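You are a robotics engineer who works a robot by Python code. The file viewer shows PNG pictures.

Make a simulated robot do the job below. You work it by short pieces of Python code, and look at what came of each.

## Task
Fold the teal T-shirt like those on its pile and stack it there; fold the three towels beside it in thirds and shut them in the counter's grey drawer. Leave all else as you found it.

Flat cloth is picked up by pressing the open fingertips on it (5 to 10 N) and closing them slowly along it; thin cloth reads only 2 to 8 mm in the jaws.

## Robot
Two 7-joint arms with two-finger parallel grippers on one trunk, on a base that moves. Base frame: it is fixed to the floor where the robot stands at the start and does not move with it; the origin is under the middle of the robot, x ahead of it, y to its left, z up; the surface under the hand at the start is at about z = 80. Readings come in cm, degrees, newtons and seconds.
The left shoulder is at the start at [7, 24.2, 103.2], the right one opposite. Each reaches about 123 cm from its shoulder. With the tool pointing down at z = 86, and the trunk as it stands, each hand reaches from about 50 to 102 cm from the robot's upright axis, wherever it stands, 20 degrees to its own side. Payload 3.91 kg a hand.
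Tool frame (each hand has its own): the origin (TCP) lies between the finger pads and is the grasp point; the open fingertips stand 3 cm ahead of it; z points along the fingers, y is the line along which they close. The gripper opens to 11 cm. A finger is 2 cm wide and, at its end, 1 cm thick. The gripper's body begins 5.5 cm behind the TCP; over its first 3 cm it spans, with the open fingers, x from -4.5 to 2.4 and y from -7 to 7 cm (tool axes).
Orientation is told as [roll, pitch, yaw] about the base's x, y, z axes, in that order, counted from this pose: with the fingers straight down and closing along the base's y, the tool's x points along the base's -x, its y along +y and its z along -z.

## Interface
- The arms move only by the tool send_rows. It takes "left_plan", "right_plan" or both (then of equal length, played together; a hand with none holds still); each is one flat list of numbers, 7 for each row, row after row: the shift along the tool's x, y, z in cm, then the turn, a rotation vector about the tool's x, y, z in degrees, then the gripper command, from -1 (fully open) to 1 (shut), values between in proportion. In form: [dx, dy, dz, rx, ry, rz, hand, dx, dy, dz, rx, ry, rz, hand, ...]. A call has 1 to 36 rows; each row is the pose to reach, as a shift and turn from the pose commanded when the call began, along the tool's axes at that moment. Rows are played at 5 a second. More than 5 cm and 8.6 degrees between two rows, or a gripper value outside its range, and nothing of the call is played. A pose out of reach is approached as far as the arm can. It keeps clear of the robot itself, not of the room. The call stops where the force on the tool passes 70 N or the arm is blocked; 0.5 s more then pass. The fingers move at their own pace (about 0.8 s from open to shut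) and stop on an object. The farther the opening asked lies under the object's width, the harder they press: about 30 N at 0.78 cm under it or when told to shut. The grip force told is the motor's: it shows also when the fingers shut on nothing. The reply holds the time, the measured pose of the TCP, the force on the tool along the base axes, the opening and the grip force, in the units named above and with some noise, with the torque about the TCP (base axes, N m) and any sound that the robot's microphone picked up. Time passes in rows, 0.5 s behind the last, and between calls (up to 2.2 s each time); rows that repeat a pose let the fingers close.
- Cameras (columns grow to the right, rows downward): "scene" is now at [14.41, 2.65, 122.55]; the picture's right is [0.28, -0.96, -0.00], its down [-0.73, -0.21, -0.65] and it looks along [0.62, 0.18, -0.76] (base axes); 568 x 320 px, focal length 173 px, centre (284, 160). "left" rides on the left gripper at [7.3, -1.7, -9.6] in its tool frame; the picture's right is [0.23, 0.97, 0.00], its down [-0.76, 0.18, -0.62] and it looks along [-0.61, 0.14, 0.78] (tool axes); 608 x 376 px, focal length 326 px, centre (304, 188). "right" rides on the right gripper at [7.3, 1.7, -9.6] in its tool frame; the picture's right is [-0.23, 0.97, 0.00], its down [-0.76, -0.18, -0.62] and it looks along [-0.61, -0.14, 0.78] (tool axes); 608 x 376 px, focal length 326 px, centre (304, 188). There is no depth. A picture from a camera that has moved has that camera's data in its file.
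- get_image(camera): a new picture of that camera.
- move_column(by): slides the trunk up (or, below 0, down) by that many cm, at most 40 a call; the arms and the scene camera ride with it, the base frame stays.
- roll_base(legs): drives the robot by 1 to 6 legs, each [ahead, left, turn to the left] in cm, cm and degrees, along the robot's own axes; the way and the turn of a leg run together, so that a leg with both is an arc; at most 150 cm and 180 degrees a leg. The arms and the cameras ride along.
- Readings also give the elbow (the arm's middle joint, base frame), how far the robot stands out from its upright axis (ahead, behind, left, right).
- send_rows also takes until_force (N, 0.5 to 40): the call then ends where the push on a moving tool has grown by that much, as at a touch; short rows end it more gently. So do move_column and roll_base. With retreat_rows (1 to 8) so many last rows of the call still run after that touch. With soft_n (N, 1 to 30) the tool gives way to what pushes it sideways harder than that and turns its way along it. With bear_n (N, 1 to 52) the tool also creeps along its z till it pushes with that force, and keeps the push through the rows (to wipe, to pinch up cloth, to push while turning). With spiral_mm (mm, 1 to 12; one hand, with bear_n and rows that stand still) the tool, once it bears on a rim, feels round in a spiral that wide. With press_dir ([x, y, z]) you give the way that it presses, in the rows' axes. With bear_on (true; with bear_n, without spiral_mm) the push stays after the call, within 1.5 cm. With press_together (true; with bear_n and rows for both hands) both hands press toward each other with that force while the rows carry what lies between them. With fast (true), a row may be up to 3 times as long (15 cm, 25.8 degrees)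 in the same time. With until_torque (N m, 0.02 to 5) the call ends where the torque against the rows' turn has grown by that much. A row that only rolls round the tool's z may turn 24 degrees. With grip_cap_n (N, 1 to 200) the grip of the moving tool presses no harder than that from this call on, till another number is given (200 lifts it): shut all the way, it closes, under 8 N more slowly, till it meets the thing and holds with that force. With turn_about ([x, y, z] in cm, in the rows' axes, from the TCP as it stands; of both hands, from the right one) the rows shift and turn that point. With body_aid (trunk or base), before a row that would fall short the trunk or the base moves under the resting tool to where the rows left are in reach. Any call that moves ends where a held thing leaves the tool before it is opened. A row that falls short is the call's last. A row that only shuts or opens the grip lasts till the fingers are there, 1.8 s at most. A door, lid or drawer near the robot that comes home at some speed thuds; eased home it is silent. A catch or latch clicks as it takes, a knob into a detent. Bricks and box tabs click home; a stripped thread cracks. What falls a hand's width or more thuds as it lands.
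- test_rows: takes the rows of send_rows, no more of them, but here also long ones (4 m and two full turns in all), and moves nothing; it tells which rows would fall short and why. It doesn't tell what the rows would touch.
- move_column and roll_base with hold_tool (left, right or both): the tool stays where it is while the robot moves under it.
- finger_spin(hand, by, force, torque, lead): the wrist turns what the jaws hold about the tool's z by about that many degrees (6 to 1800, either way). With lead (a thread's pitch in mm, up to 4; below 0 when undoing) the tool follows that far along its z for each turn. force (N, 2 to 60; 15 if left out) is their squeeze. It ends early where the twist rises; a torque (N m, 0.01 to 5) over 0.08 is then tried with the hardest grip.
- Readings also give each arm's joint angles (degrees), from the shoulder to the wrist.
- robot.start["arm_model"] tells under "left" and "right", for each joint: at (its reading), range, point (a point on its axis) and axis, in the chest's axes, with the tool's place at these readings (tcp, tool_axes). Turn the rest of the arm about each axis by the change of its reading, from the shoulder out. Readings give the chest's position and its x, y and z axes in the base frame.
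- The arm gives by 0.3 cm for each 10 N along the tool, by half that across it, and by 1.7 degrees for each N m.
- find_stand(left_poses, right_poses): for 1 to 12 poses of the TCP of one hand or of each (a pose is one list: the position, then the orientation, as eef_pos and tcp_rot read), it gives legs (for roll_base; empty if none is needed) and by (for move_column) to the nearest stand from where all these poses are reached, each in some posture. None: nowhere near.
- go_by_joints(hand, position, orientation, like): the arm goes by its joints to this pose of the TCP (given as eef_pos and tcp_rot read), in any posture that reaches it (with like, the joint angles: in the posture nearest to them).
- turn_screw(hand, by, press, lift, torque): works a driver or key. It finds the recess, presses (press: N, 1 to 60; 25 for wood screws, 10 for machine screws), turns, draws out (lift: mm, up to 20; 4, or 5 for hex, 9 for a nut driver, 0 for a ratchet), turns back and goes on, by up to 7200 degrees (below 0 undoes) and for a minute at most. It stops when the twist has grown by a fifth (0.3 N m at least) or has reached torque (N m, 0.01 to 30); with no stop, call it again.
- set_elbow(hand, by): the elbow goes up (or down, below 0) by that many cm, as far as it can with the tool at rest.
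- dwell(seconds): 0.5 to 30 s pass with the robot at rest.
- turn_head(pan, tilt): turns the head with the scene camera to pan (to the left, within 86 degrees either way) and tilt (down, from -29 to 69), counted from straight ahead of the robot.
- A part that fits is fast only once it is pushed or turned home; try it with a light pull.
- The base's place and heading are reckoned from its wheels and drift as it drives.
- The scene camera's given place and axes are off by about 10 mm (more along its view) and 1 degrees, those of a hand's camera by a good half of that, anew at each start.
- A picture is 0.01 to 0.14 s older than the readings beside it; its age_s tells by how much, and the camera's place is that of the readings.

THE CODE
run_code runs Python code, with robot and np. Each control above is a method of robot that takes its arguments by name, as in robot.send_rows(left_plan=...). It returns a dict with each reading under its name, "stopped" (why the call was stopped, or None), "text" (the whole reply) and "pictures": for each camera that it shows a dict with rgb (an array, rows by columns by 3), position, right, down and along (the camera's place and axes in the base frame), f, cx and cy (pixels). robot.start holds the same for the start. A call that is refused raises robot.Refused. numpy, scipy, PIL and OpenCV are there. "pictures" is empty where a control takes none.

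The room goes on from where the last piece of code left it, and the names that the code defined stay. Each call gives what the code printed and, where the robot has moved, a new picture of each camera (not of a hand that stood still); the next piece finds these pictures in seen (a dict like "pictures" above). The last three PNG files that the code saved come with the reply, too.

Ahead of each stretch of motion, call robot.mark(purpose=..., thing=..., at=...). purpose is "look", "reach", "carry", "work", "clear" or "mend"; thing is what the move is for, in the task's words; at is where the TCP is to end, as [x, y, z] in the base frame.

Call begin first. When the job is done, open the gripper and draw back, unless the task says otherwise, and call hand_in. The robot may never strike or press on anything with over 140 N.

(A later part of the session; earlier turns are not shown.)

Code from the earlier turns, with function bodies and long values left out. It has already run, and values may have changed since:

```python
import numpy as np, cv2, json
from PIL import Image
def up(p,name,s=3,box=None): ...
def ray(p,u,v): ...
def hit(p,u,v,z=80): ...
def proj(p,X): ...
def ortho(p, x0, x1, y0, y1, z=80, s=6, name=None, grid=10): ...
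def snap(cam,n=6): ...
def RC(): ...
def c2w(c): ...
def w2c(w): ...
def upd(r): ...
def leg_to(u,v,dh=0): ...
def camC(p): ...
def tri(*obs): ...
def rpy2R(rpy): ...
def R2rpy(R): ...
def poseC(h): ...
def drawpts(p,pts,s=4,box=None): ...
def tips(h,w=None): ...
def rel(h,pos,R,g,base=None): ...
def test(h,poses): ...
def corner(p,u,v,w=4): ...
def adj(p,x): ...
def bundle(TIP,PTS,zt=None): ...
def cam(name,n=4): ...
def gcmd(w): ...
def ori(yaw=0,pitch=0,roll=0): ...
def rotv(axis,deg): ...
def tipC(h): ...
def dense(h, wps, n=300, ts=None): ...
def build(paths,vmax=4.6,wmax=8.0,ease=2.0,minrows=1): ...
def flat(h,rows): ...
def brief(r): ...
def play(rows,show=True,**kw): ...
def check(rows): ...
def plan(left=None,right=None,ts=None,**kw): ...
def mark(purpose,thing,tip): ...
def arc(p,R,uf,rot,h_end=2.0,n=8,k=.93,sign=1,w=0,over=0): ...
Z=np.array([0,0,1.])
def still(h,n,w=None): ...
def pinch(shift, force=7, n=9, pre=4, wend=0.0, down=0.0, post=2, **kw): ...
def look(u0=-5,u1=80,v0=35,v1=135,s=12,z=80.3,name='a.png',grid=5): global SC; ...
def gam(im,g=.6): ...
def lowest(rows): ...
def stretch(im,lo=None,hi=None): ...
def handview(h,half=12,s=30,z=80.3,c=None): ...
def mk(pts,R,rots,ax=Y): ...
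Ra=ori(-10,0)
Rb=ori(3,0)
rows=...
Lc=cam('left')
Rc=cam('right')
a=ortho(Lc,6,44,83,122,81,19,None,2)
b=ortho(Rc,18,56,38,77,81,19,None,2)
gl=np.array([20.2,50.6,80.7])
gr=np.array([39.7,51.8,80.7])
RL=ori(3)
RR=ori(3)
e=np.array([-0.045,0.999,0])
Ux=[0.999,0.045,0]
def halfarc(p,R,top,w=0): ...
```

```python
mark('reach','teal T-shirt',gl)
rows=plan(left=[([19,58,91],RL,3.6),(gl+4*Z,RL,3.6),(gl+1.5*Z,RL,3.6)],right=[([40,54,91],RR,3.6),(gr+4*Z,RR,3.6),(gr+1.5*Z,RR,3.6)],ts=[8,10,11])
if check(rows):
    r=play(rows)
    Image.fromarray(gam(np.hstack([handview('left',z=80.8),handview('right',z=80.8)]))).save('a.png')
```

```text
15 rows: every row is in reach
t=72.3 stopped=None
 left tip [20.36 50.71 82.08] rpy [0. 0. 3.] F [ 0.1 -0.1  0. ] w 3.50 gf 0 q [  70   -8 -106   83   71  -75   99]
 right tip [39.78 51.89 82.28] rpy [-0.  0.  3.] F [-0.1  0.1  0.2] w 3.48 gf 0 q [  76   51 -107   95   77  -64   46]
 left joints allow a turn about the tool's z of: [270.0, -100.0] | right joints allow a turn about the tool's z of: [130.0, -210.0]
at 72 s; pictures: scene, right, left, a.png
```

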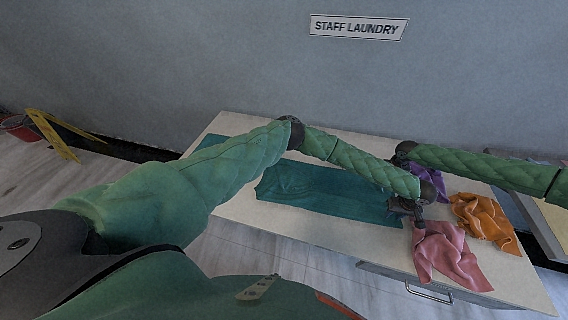

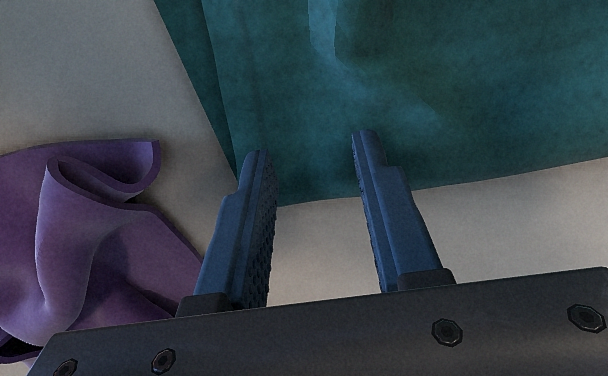

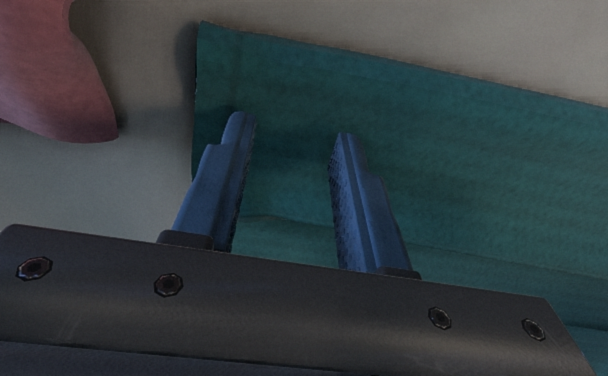

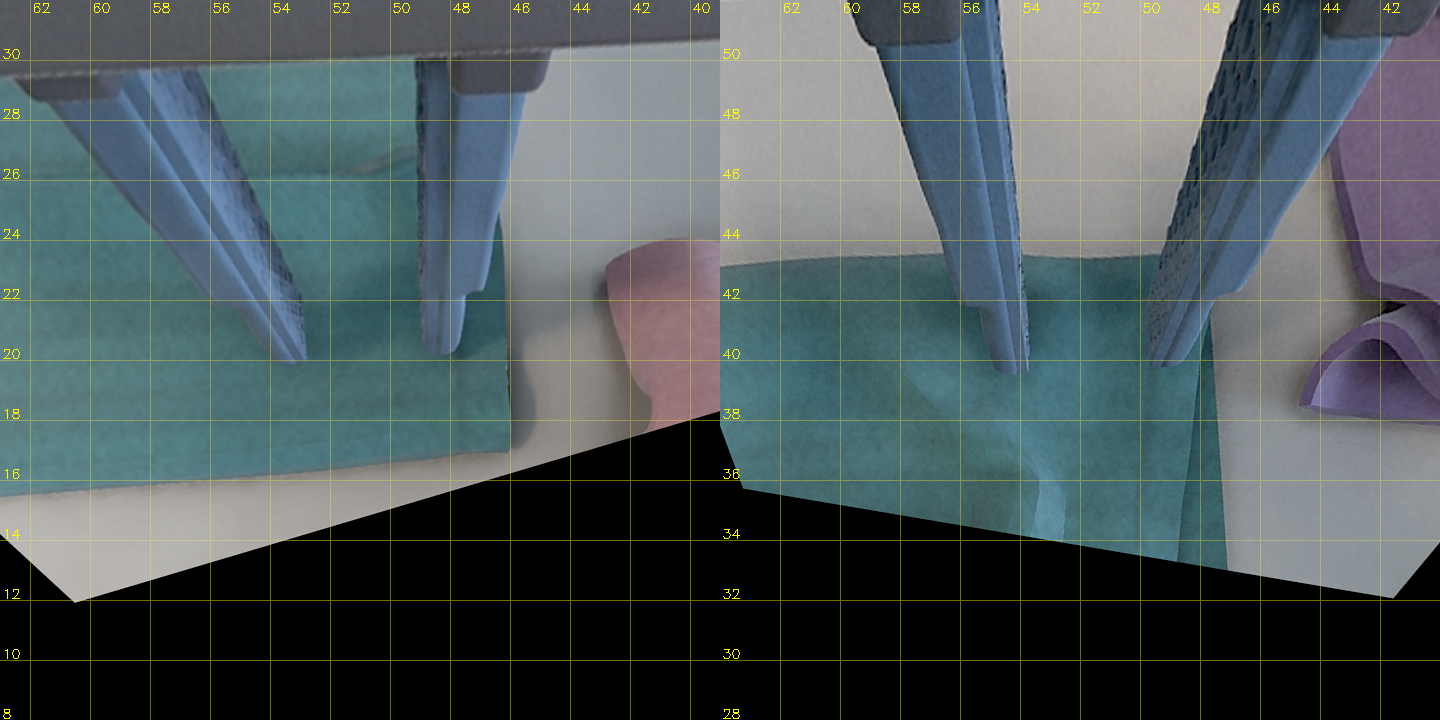

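```python
def pinch2(spec,force=7,n=8,pre=3,post=3,**kw):
    # spec: hand -> (tip target on the cloth, opening at touch, shift fraction)
    rows={}
    for h,(tp,w0,sf) in spec.items():
        p0,R=tipC(h); tp=np.asarray(tp,float)
        rs=[((p0+tp)/2,R,w0)]+[(tp,R,w0)]*pre
        for i in range(1,n+1):
            w=w0*(1-i/n); rs.append((tp+R[:,1]*sf*(w0-max(w,.5))/2,R,w))
        rows[h]=rs+[rs[-1]]*post
    return play(rows,bear_n=force,**kw)
r=pinch2({'left':([20.3,50.9,80.8],4.6,1),'right':([39.8,52.2,80.8],4.6,1)},force=8)
```

```text
t=80.2 stopped=None
 left tip [20.21 52.91 80.49] rpy [ 0. -0.  3.] F [ 0.1 -1.4  7.4] w 0.74 gf 6 q [  69   -6 -107   84   69  -74   99]
 right tip [39.73 54.17 80.57] rpy [0. 0. 3.] F [-0.9 -1.3  8.1] w 0.76 gf 11 q [  74   49 -106   94   76  -63   47]
 left joints allow a turn about the tool's z of: [270.0, -100.0] | right joints allow a turn about the tool's z of: [130.0, -220.0]
at 80 s; pictures: scene, right, left
```

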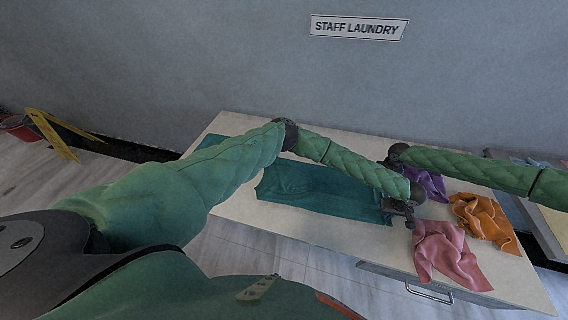

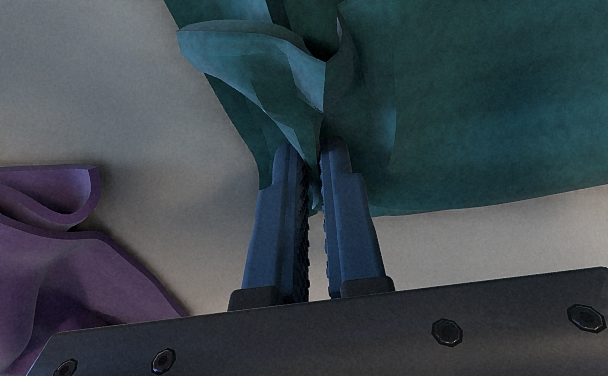

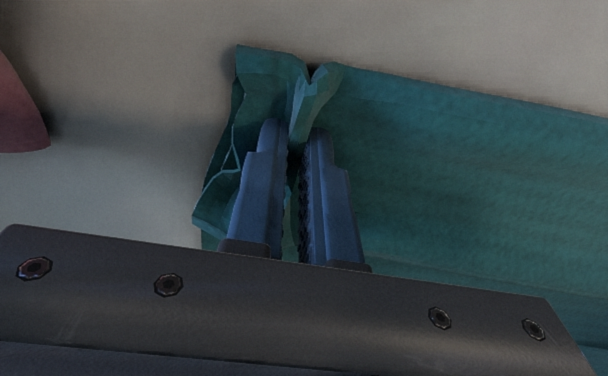

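```python
pl,Rl=tipC('left'); pr,Rr_=tipC('right')
HL=halfarc(pl,Rl,-50); HR=halfarc(pr,Rr_,-50)
mark('work','teal T-shirt',HL[-1][0])
rows=plan(left=HL[:3],right=HR[:3],vmax=3.8)
if check(rows): r=play(rows)
SC=cam('scene'); up(gam(SC['rgb']),'a.png',6,(220,100,440,260))
```

```text
14 rows: every row is in reach
t=84.2 stopped=None
 left tip [ 18.94  83.85 102.8 ] rpy [-25.   1.   3.] F [0.4 0.5 0. ] w 0.36 gf 30 q [ 76  41 -94 129  72 -62  93]
 right tip [ 38.24  85.28 102.56] rpy [-25.   0.   3.] F [-0.4 -0.   0. ] w 0.64 gf 7 q [  89   18 -105   97   82  -99   77]
 left joints allow a turn about the tool's z of: [270.0, -80.0] | right joints allow a turn about the tool's z of: [100.0, -240.0]
at 85 s; pictures: scene, right, left, a.png
```

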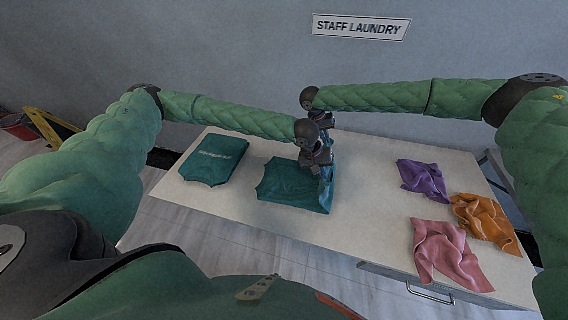

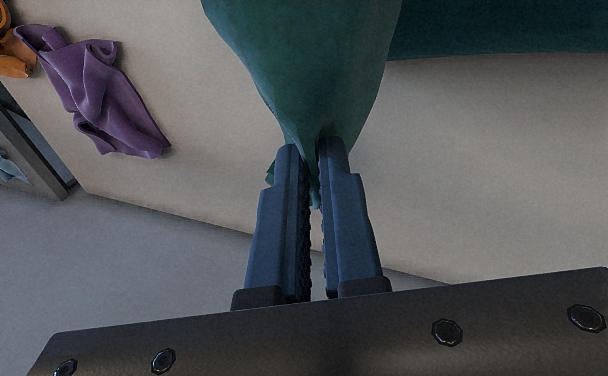

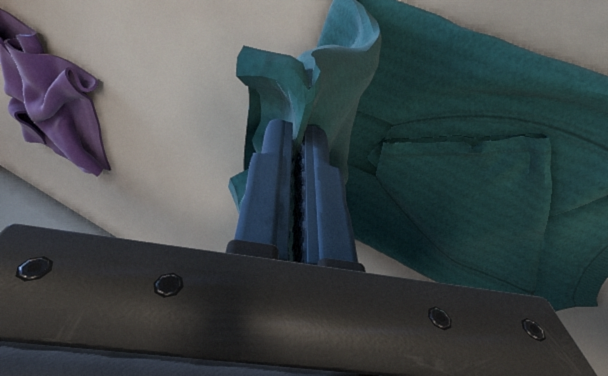

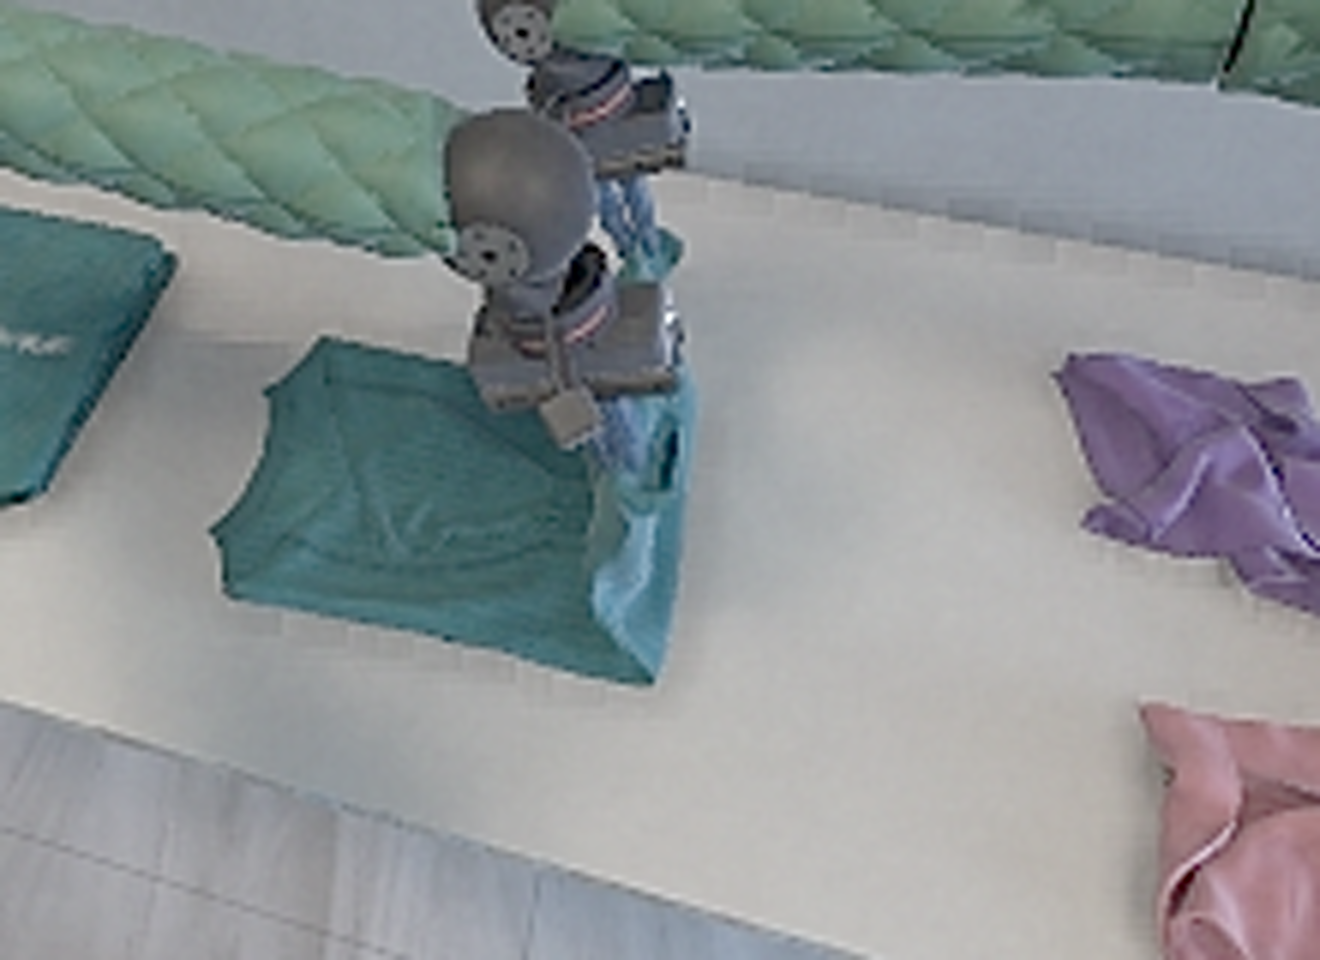

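```python
up(gam(cam('left')['rgb']),'c.png',4,(180,0,460,260))
rows=plan(left=HL[3:],right=HR[3:],vmax=3.8)
if check(rows): r=play(rows)
look(0,60,65,135,17,81.5,'b.png'); up(gam(SC['rgb']),'a.png',8,(200,110,370,240))
```

```text
11 rows: every row is in reach
t=88.0 stopped=None
 left tip [ 17.86 106.32  84.14] rpy [-50.   0.   3.] F [ 1.   0.4 -0.3] w 0.36 gf 30 q [ 53  67 -94 117 109 -27  22]
 right tip [ 37.24 107.59  84.18] rpy [-50.   1.   3.] F [-0.3 -0.2  0.2] w 0.62 gf 6 q [  74  -20 -121   49   78 -109   71]
 left joints allow a turn about the tool's z of: [190.0, -190.0] | right joints allow a turn about the tool's z of: [100.0, -240.0]
at 88 s; pictures: scene, right, left, c.png, b.png, a.png
```

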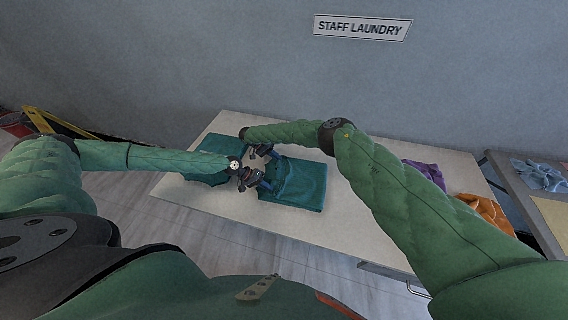

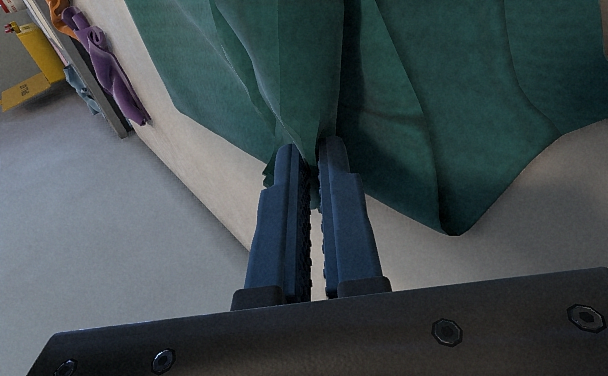

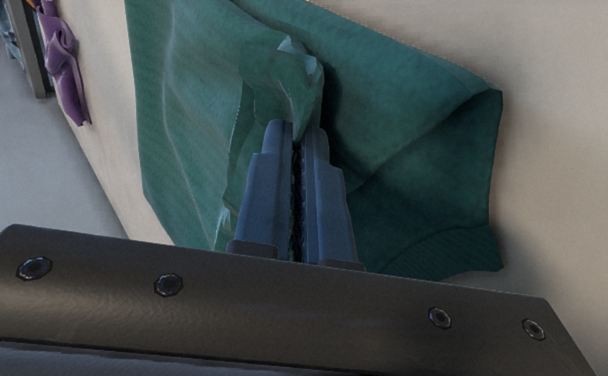

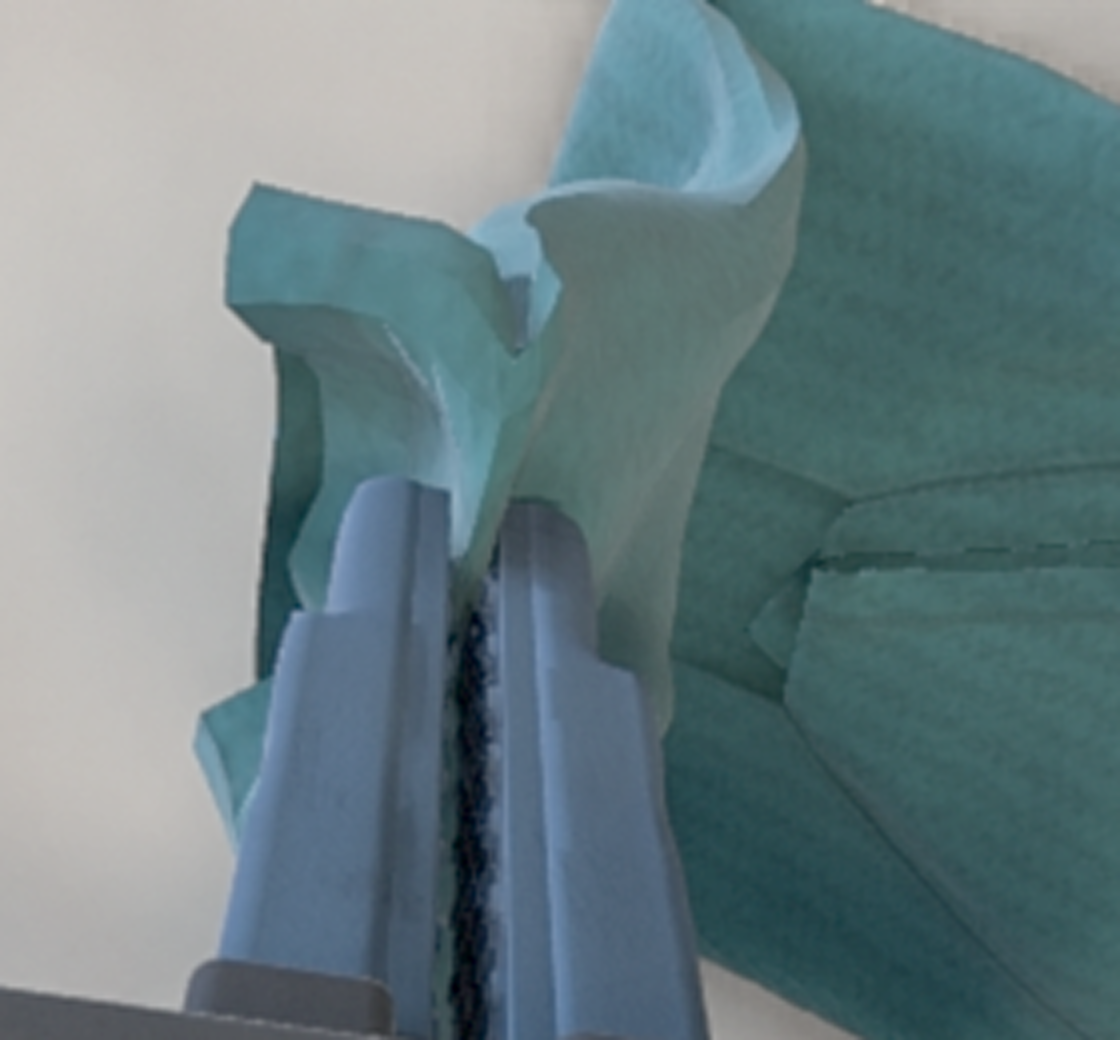

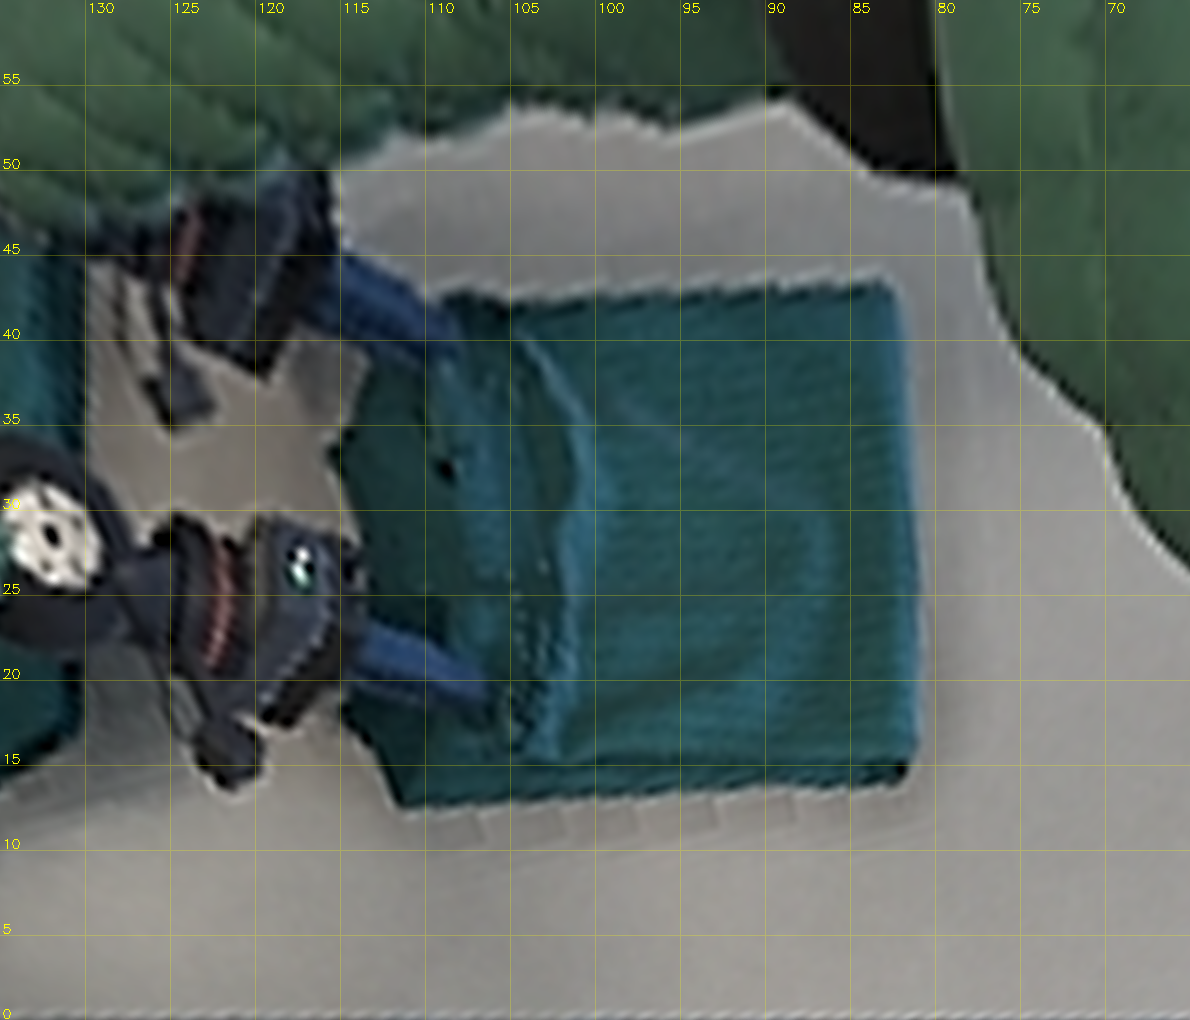

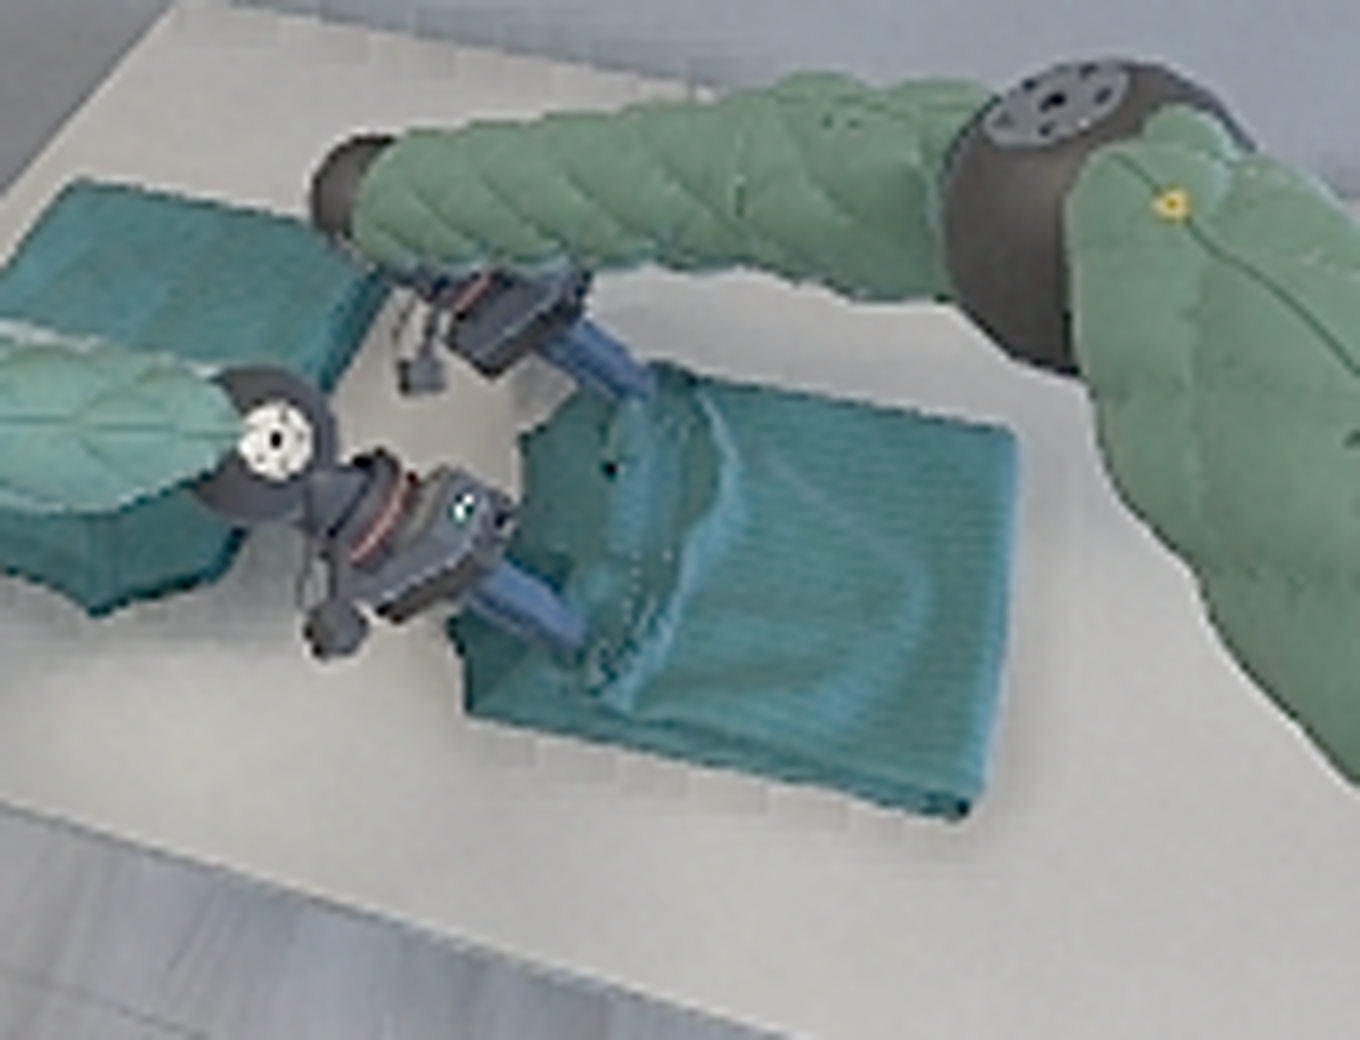

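```python
pl,Rl=tipC('left'); pr,Rr_=tipC('right')
mark('clear','teal T-shirt',[18,98,95])
rows=plan(left=[(pl+[0,.6,.3],Rl,3),(pl+[0,5,1],Rl,3.5),([17.8,110,92],rotv(Ux,25)@Rl,3.5),([17,98,95],ori(3),3.5)],
          right=[(pr+[0,.6,.3],Rr_,3),(pr+[0,5,1],Rr_,3.5),([37.2,111,92],rotv(Ux,25)@Rr_,3.5),([37,99,95],ori(3),3.5)],ts=[1,2,4,7],ease=4)
if check(rows): r=play(rows)
Lc=cam('left');Rc=cam('right')
a=ortho(Lc,8,48,78,120,82,18,None,2);b=ortho(Rc,20,60,78,120,82,18,None,2)
Image.fromarray(gam(np.hstack([a,b]))).save('a.png'); look(0,60,65,135,17,81.5,'b.png');
```

```text
12 rows: right hand would fall short: row 2, 3 (row 2: the arm would meet the robot's body; short by 1.6 cm and 0.0 degrees; another posture of the arm reaches the last pose; with body_aid the robot looks for a place from which the rows are in reach)
at 88 s; pictures: scene, a.png, b.png
```

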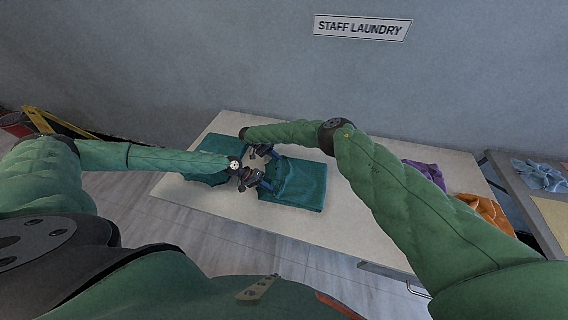

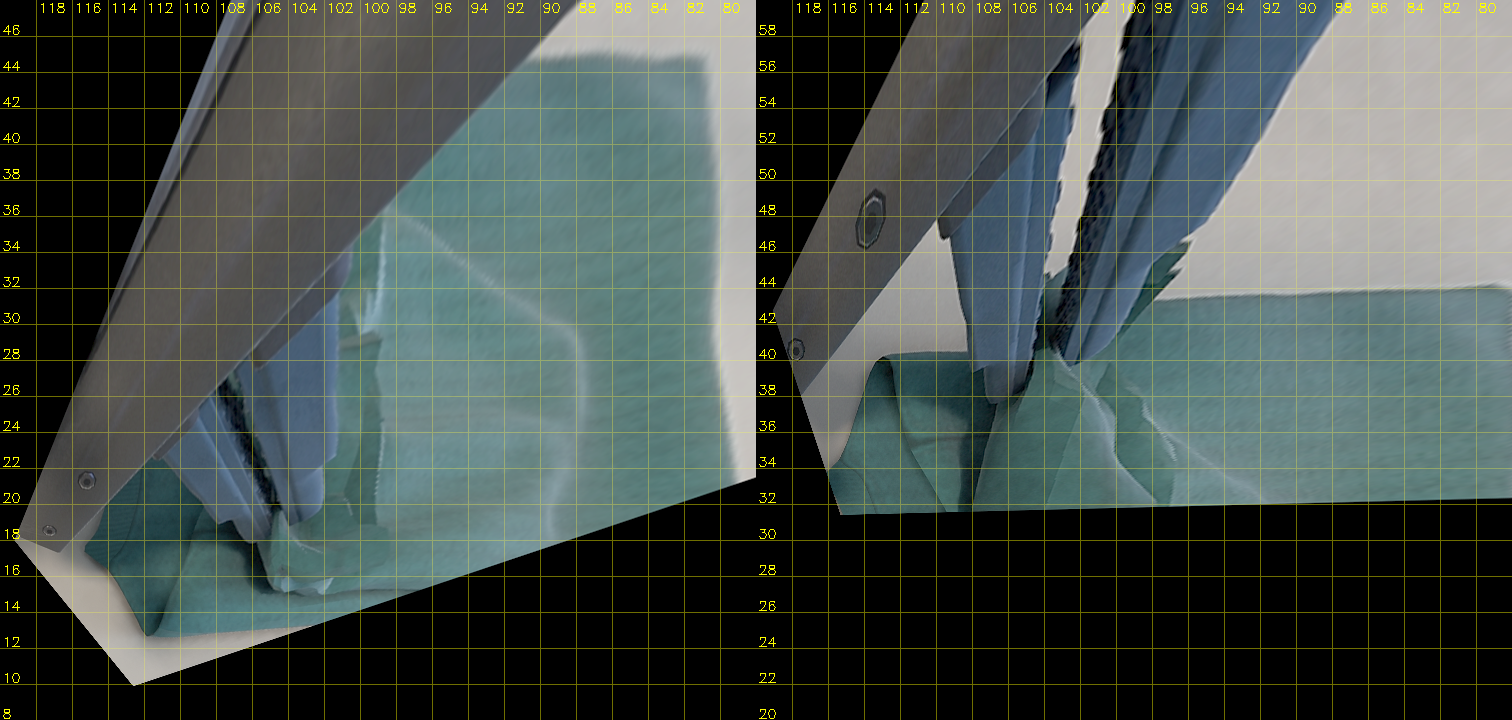

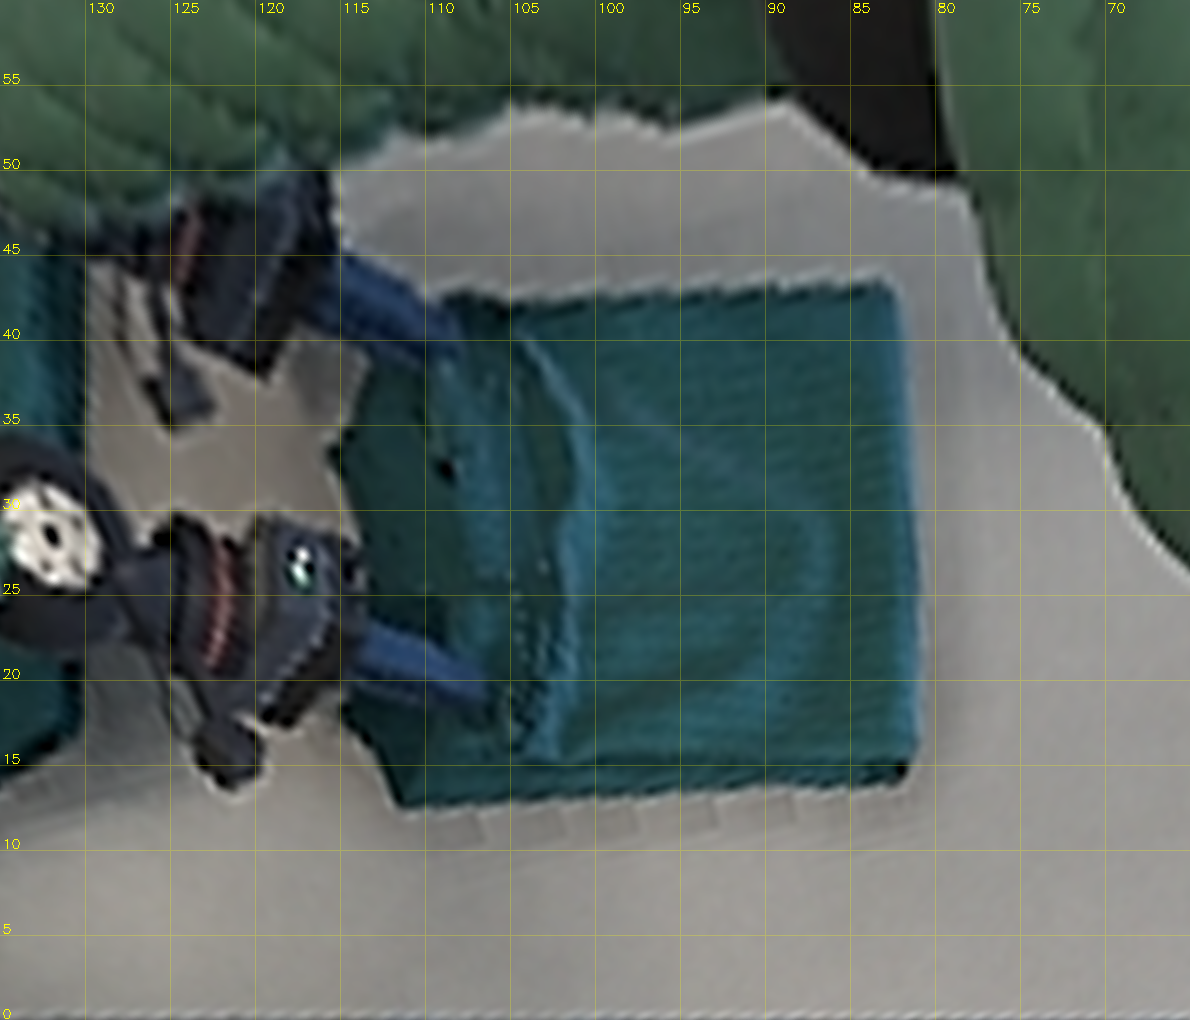

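```python
rows=plan(left=[(pl+[0,.5,.3],rotv(Ux,4)@Rl,3),(pl+[0,4.5,1.2],rotv(Ux,20)@Rl,3.5),([17.8,109,92],rotv(Ux,38)@Rl,3.5),([17,98,95],ori(3),3.5)],
          right=[(pr+[0,.5,.3],rotv(Ux,4)@Rr_,3),(pr+[0,4.5,1.2],rotv(Ux,20)@Rr_,3.5),([37.2,110,92],rotv(Ux,38)@Rr_,3.5),([37,99,95],ori(3),3.5)],ts=[1,2,4,7],ease=5)
if check(rows):
    r=play(rows)
    Lc=cam('left');Rc=cam('right')
    a=ortho(Lc,8,48,78,120,82,18,None,2);b=ortho(Rc,20,60,78,120,82,18,None,2)
    Image.fromarray(gam(np.hstack([a,b]))).save('a.png'); look(0,60,65,135,17,81.5,'b.png');
```

```text
13 rows: every row is in reach
t=91.6 stopped=None
 left tip [17.07 97.9  95.06] rpy [0. 0. 3.] F [0.4 0.1 0. ] w 3.48 gf 0 q [  75   46 -101  130   67  -81   90]
 right tip [36.93 98.88 94.99] rpy [ 0. -0.  3.] F [ 0.3 -0.1  0. ] w 3.32 gf 0 q [  80   15 -100   93   79  -78   77]
 left joints allow a turn about the tool's z of: [270.0, -90.0] | right joints allow a turn about the tool's z of: [100.0, -240.0]
at 92 s; pictures: scene, right, left, a.png, b.png
```

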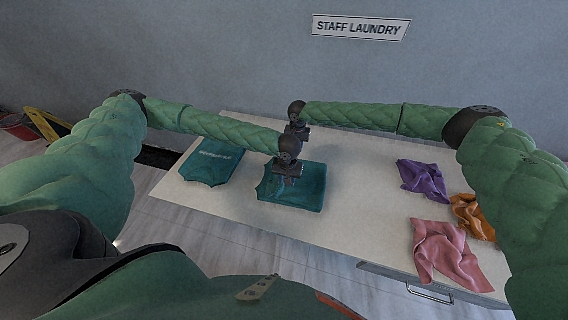

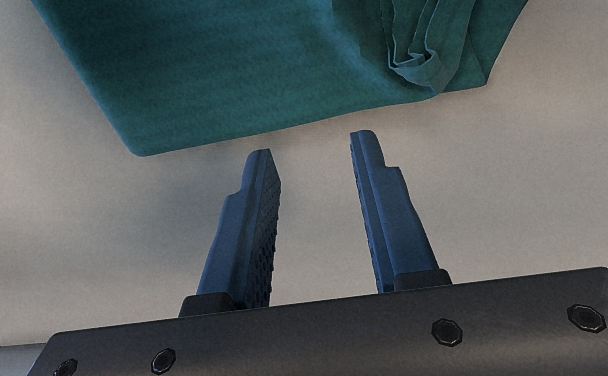

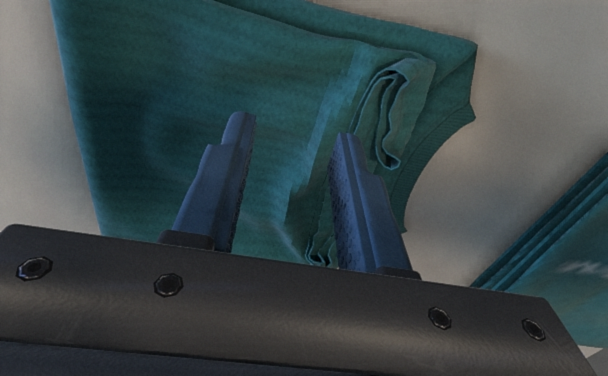

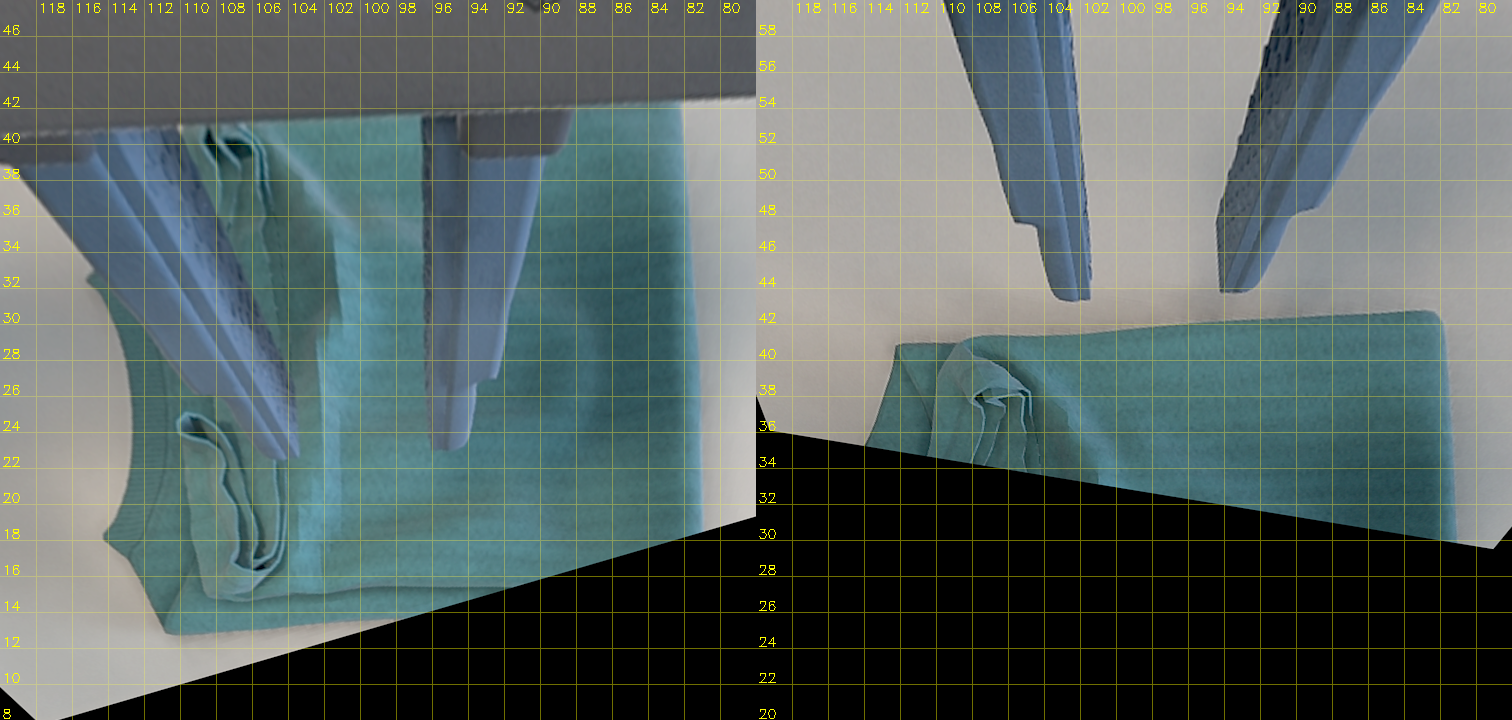

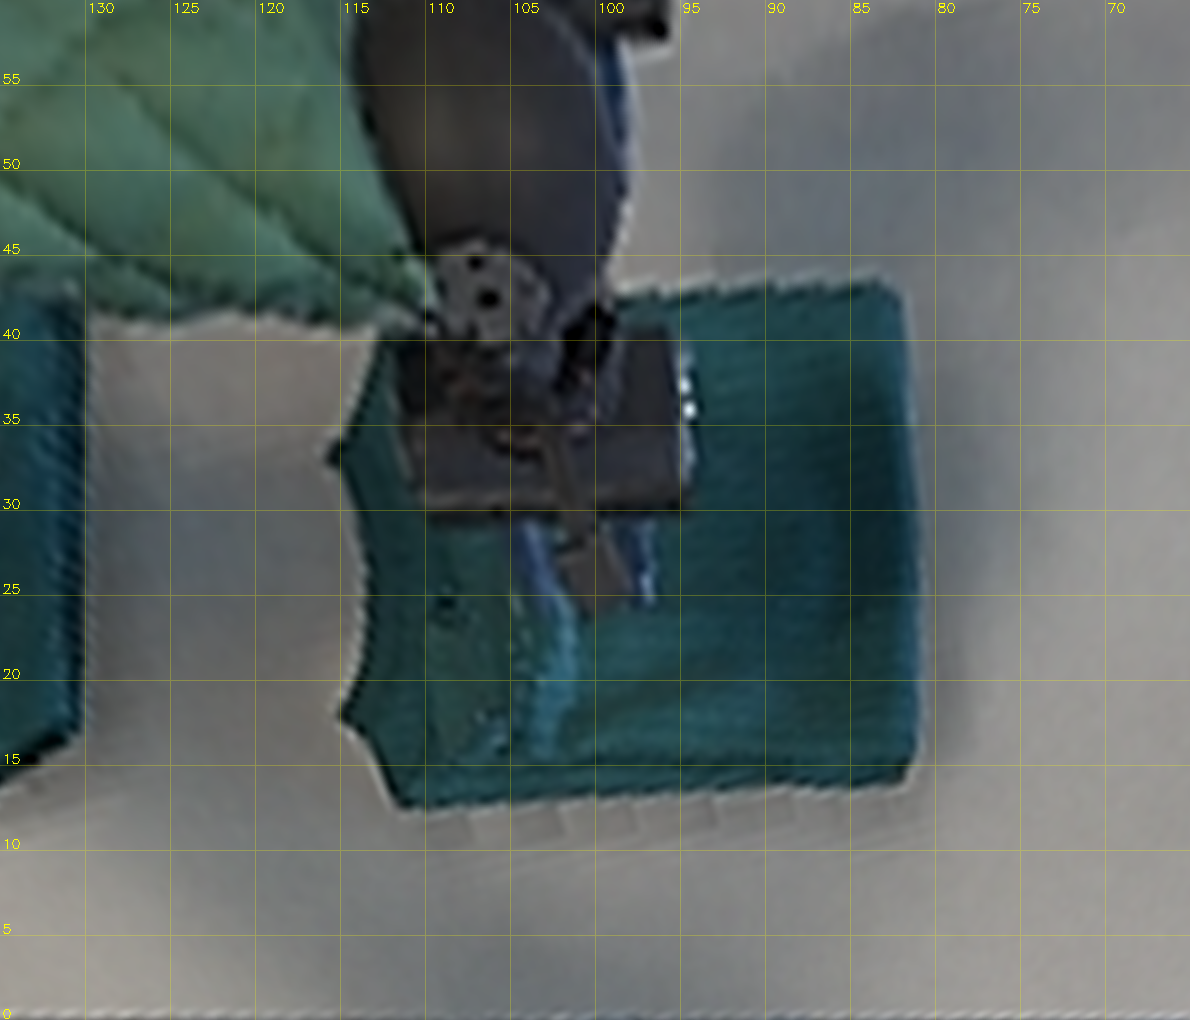

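```python
mark('work','teal T-shirt',[18,115,82.3])
Ra=ori(3)
rows=plan(left=[([19,99,85.5],Ra,1.4),([18.9,101,83],Ra,1.4),([18.3,110,82.4],Ra,1.4),([18,115,82.3],Ra,1.4),([18,117,86],Ra,1.4),([18,104,94],Ra,3)],
          right=[([37.5,100,85.5],Ra,1.4),([37.4,102,83],Ra,1.4),([36.9,111,82.4],Ra,1.4),([36.6,116,82.3],Ra,1.4),([36.6,118,86],Ra,1.4),([36,105,94],Ra,3)],ts=[3,4,7,9,10,14],vmax=3)
if check(rows):
    r=play(rows)
    Lc=cam('left');Rc=cam('right')
    a=ortho(Lc,8,48,78,120,82,18,None,2);b=ortho(Rc,20,60,78,120,82,18,None,2)
    Image.fromarray(gam(np.hstack([a,b]))).save('a.png'); look(0,60,65,135,17,81.5,'b.png');
```

```text
19 rows: every row is in reach
t=96.2 stopped=None
 left tip [ 17.96 104.01  93.95] rpy [-0.  0.  3.] F [-0.   0.4  0.3] w 3.08 gf 0 q [  75   53 -102  130   67  -78   83]
 right tip [ 36.05 105.01  93.94] rpy [ 0. -0.  3.] F [-0.3 -0.3  0.1] w 3.12 gf 0 q [ 79   9 -99  89  78 -78  79]
 left joints allow a turn about the tool's z of: [260.0, -90.0] | right joints allow a turn about the tool's z of: [120.0, -250.0]
at 96 s; pictures: scene, right, left, a.png, b.png
```

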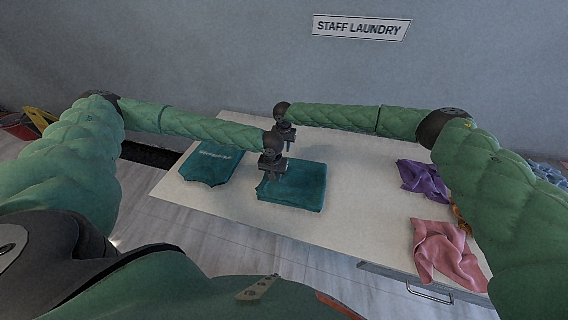

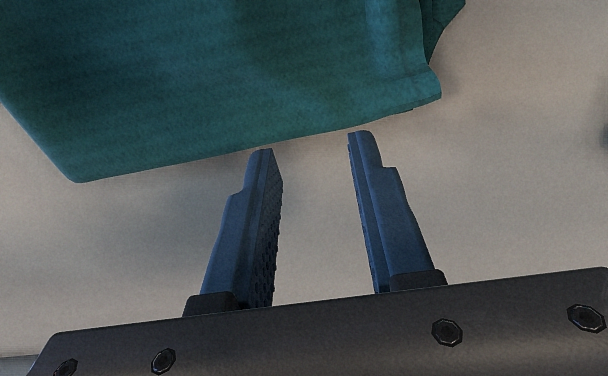

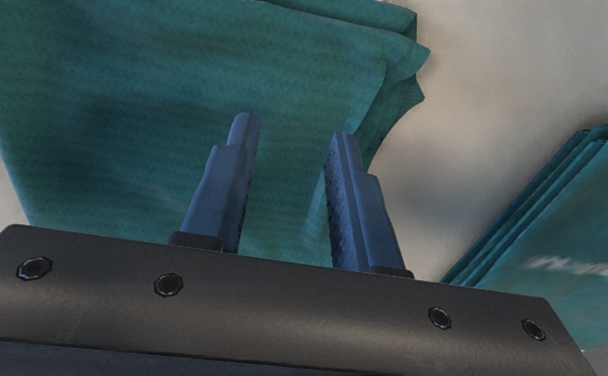

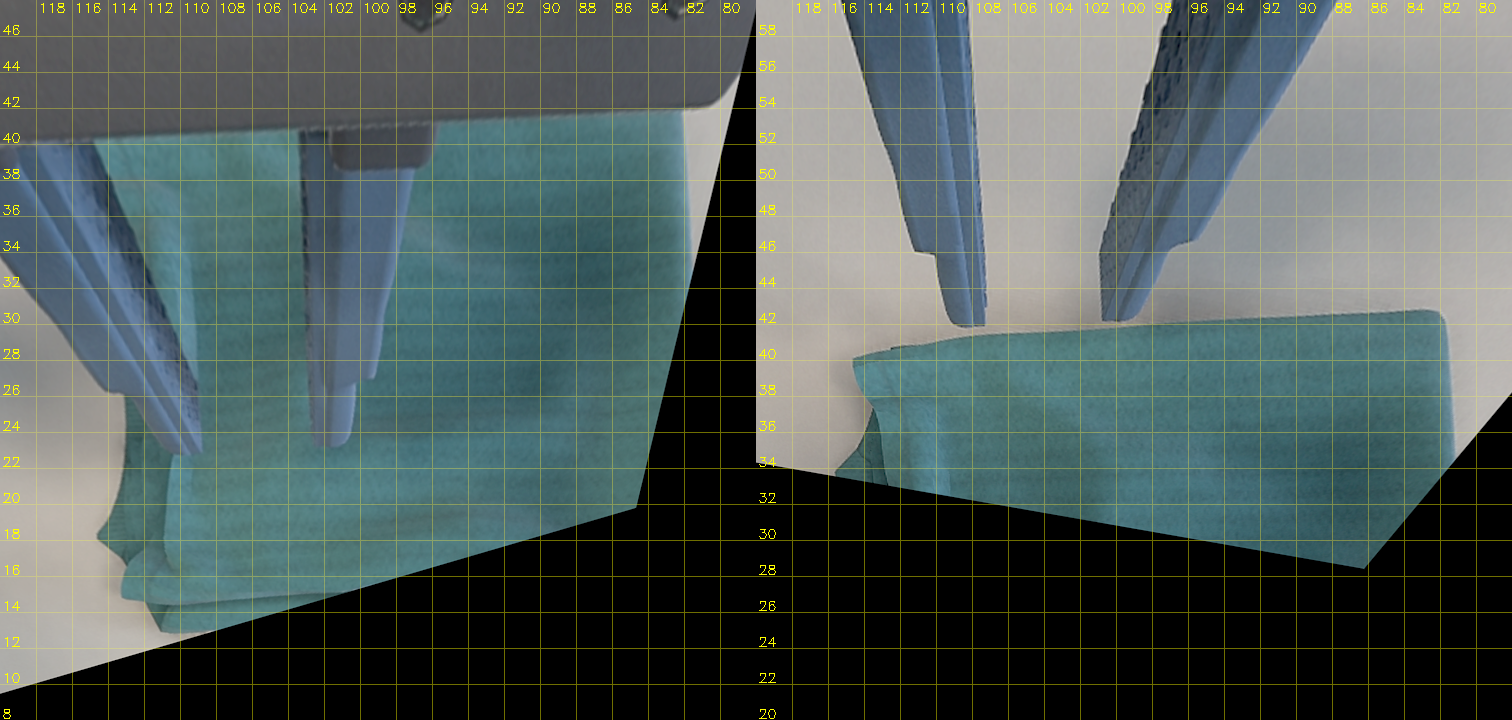

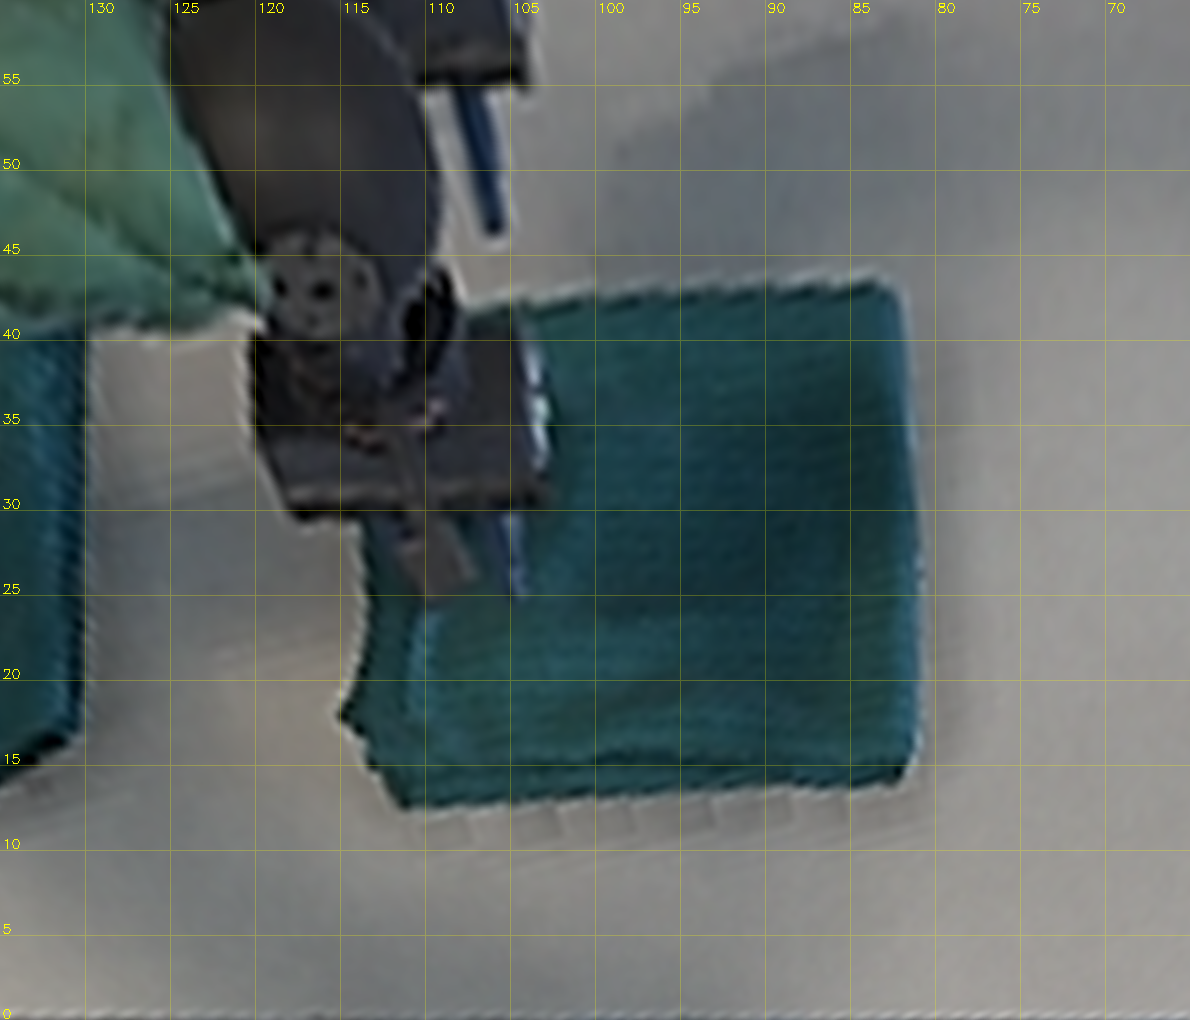

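```python
gl=np.array([18.0,82.7,81.4]); gr=np.array([38.8,83.4,81.4]); Ra=ori(2)
mark('reach','teal T-shirt',gl)
rows=plan(left=[(gl+[0,1,7],Ra,4.6),(gl+3*Z,Ra,4.6)],right=[(gr+[0,1,7],Ra,4.6),(gr+3*Z,Ra,4.6)],ts=[4,5])
if check(rows):
    r=play(rows)
    Image.fromarray(gam(np.hstack([handview('left',z=82),handview('right',z=82)]))).save('a.png')
```

```text
8 rows: every row is in reach
t=98.9 stopped=None
 left tip [18.08 82.77 84.42] rpy [-0. -0.  2.] F [-0.1  0.1  0.3] w 4.48 gf 0 q [  68   27 -104  116   61  -78   96]
 right tip [38.91 83.34 84.56] rpy [-0.  0.  2.] F [-0.1 -0.1  0.1] w 4.52 gf 0 q [  75   27 -104   94   74  -71   69]
 left joints allow a turn about the tool's z of: [280.0, -110.0] | right joints allow a turn about the tool's z of: [110.0, -240.0]
at 99 s; pictures: scene, right, left, a.png
```

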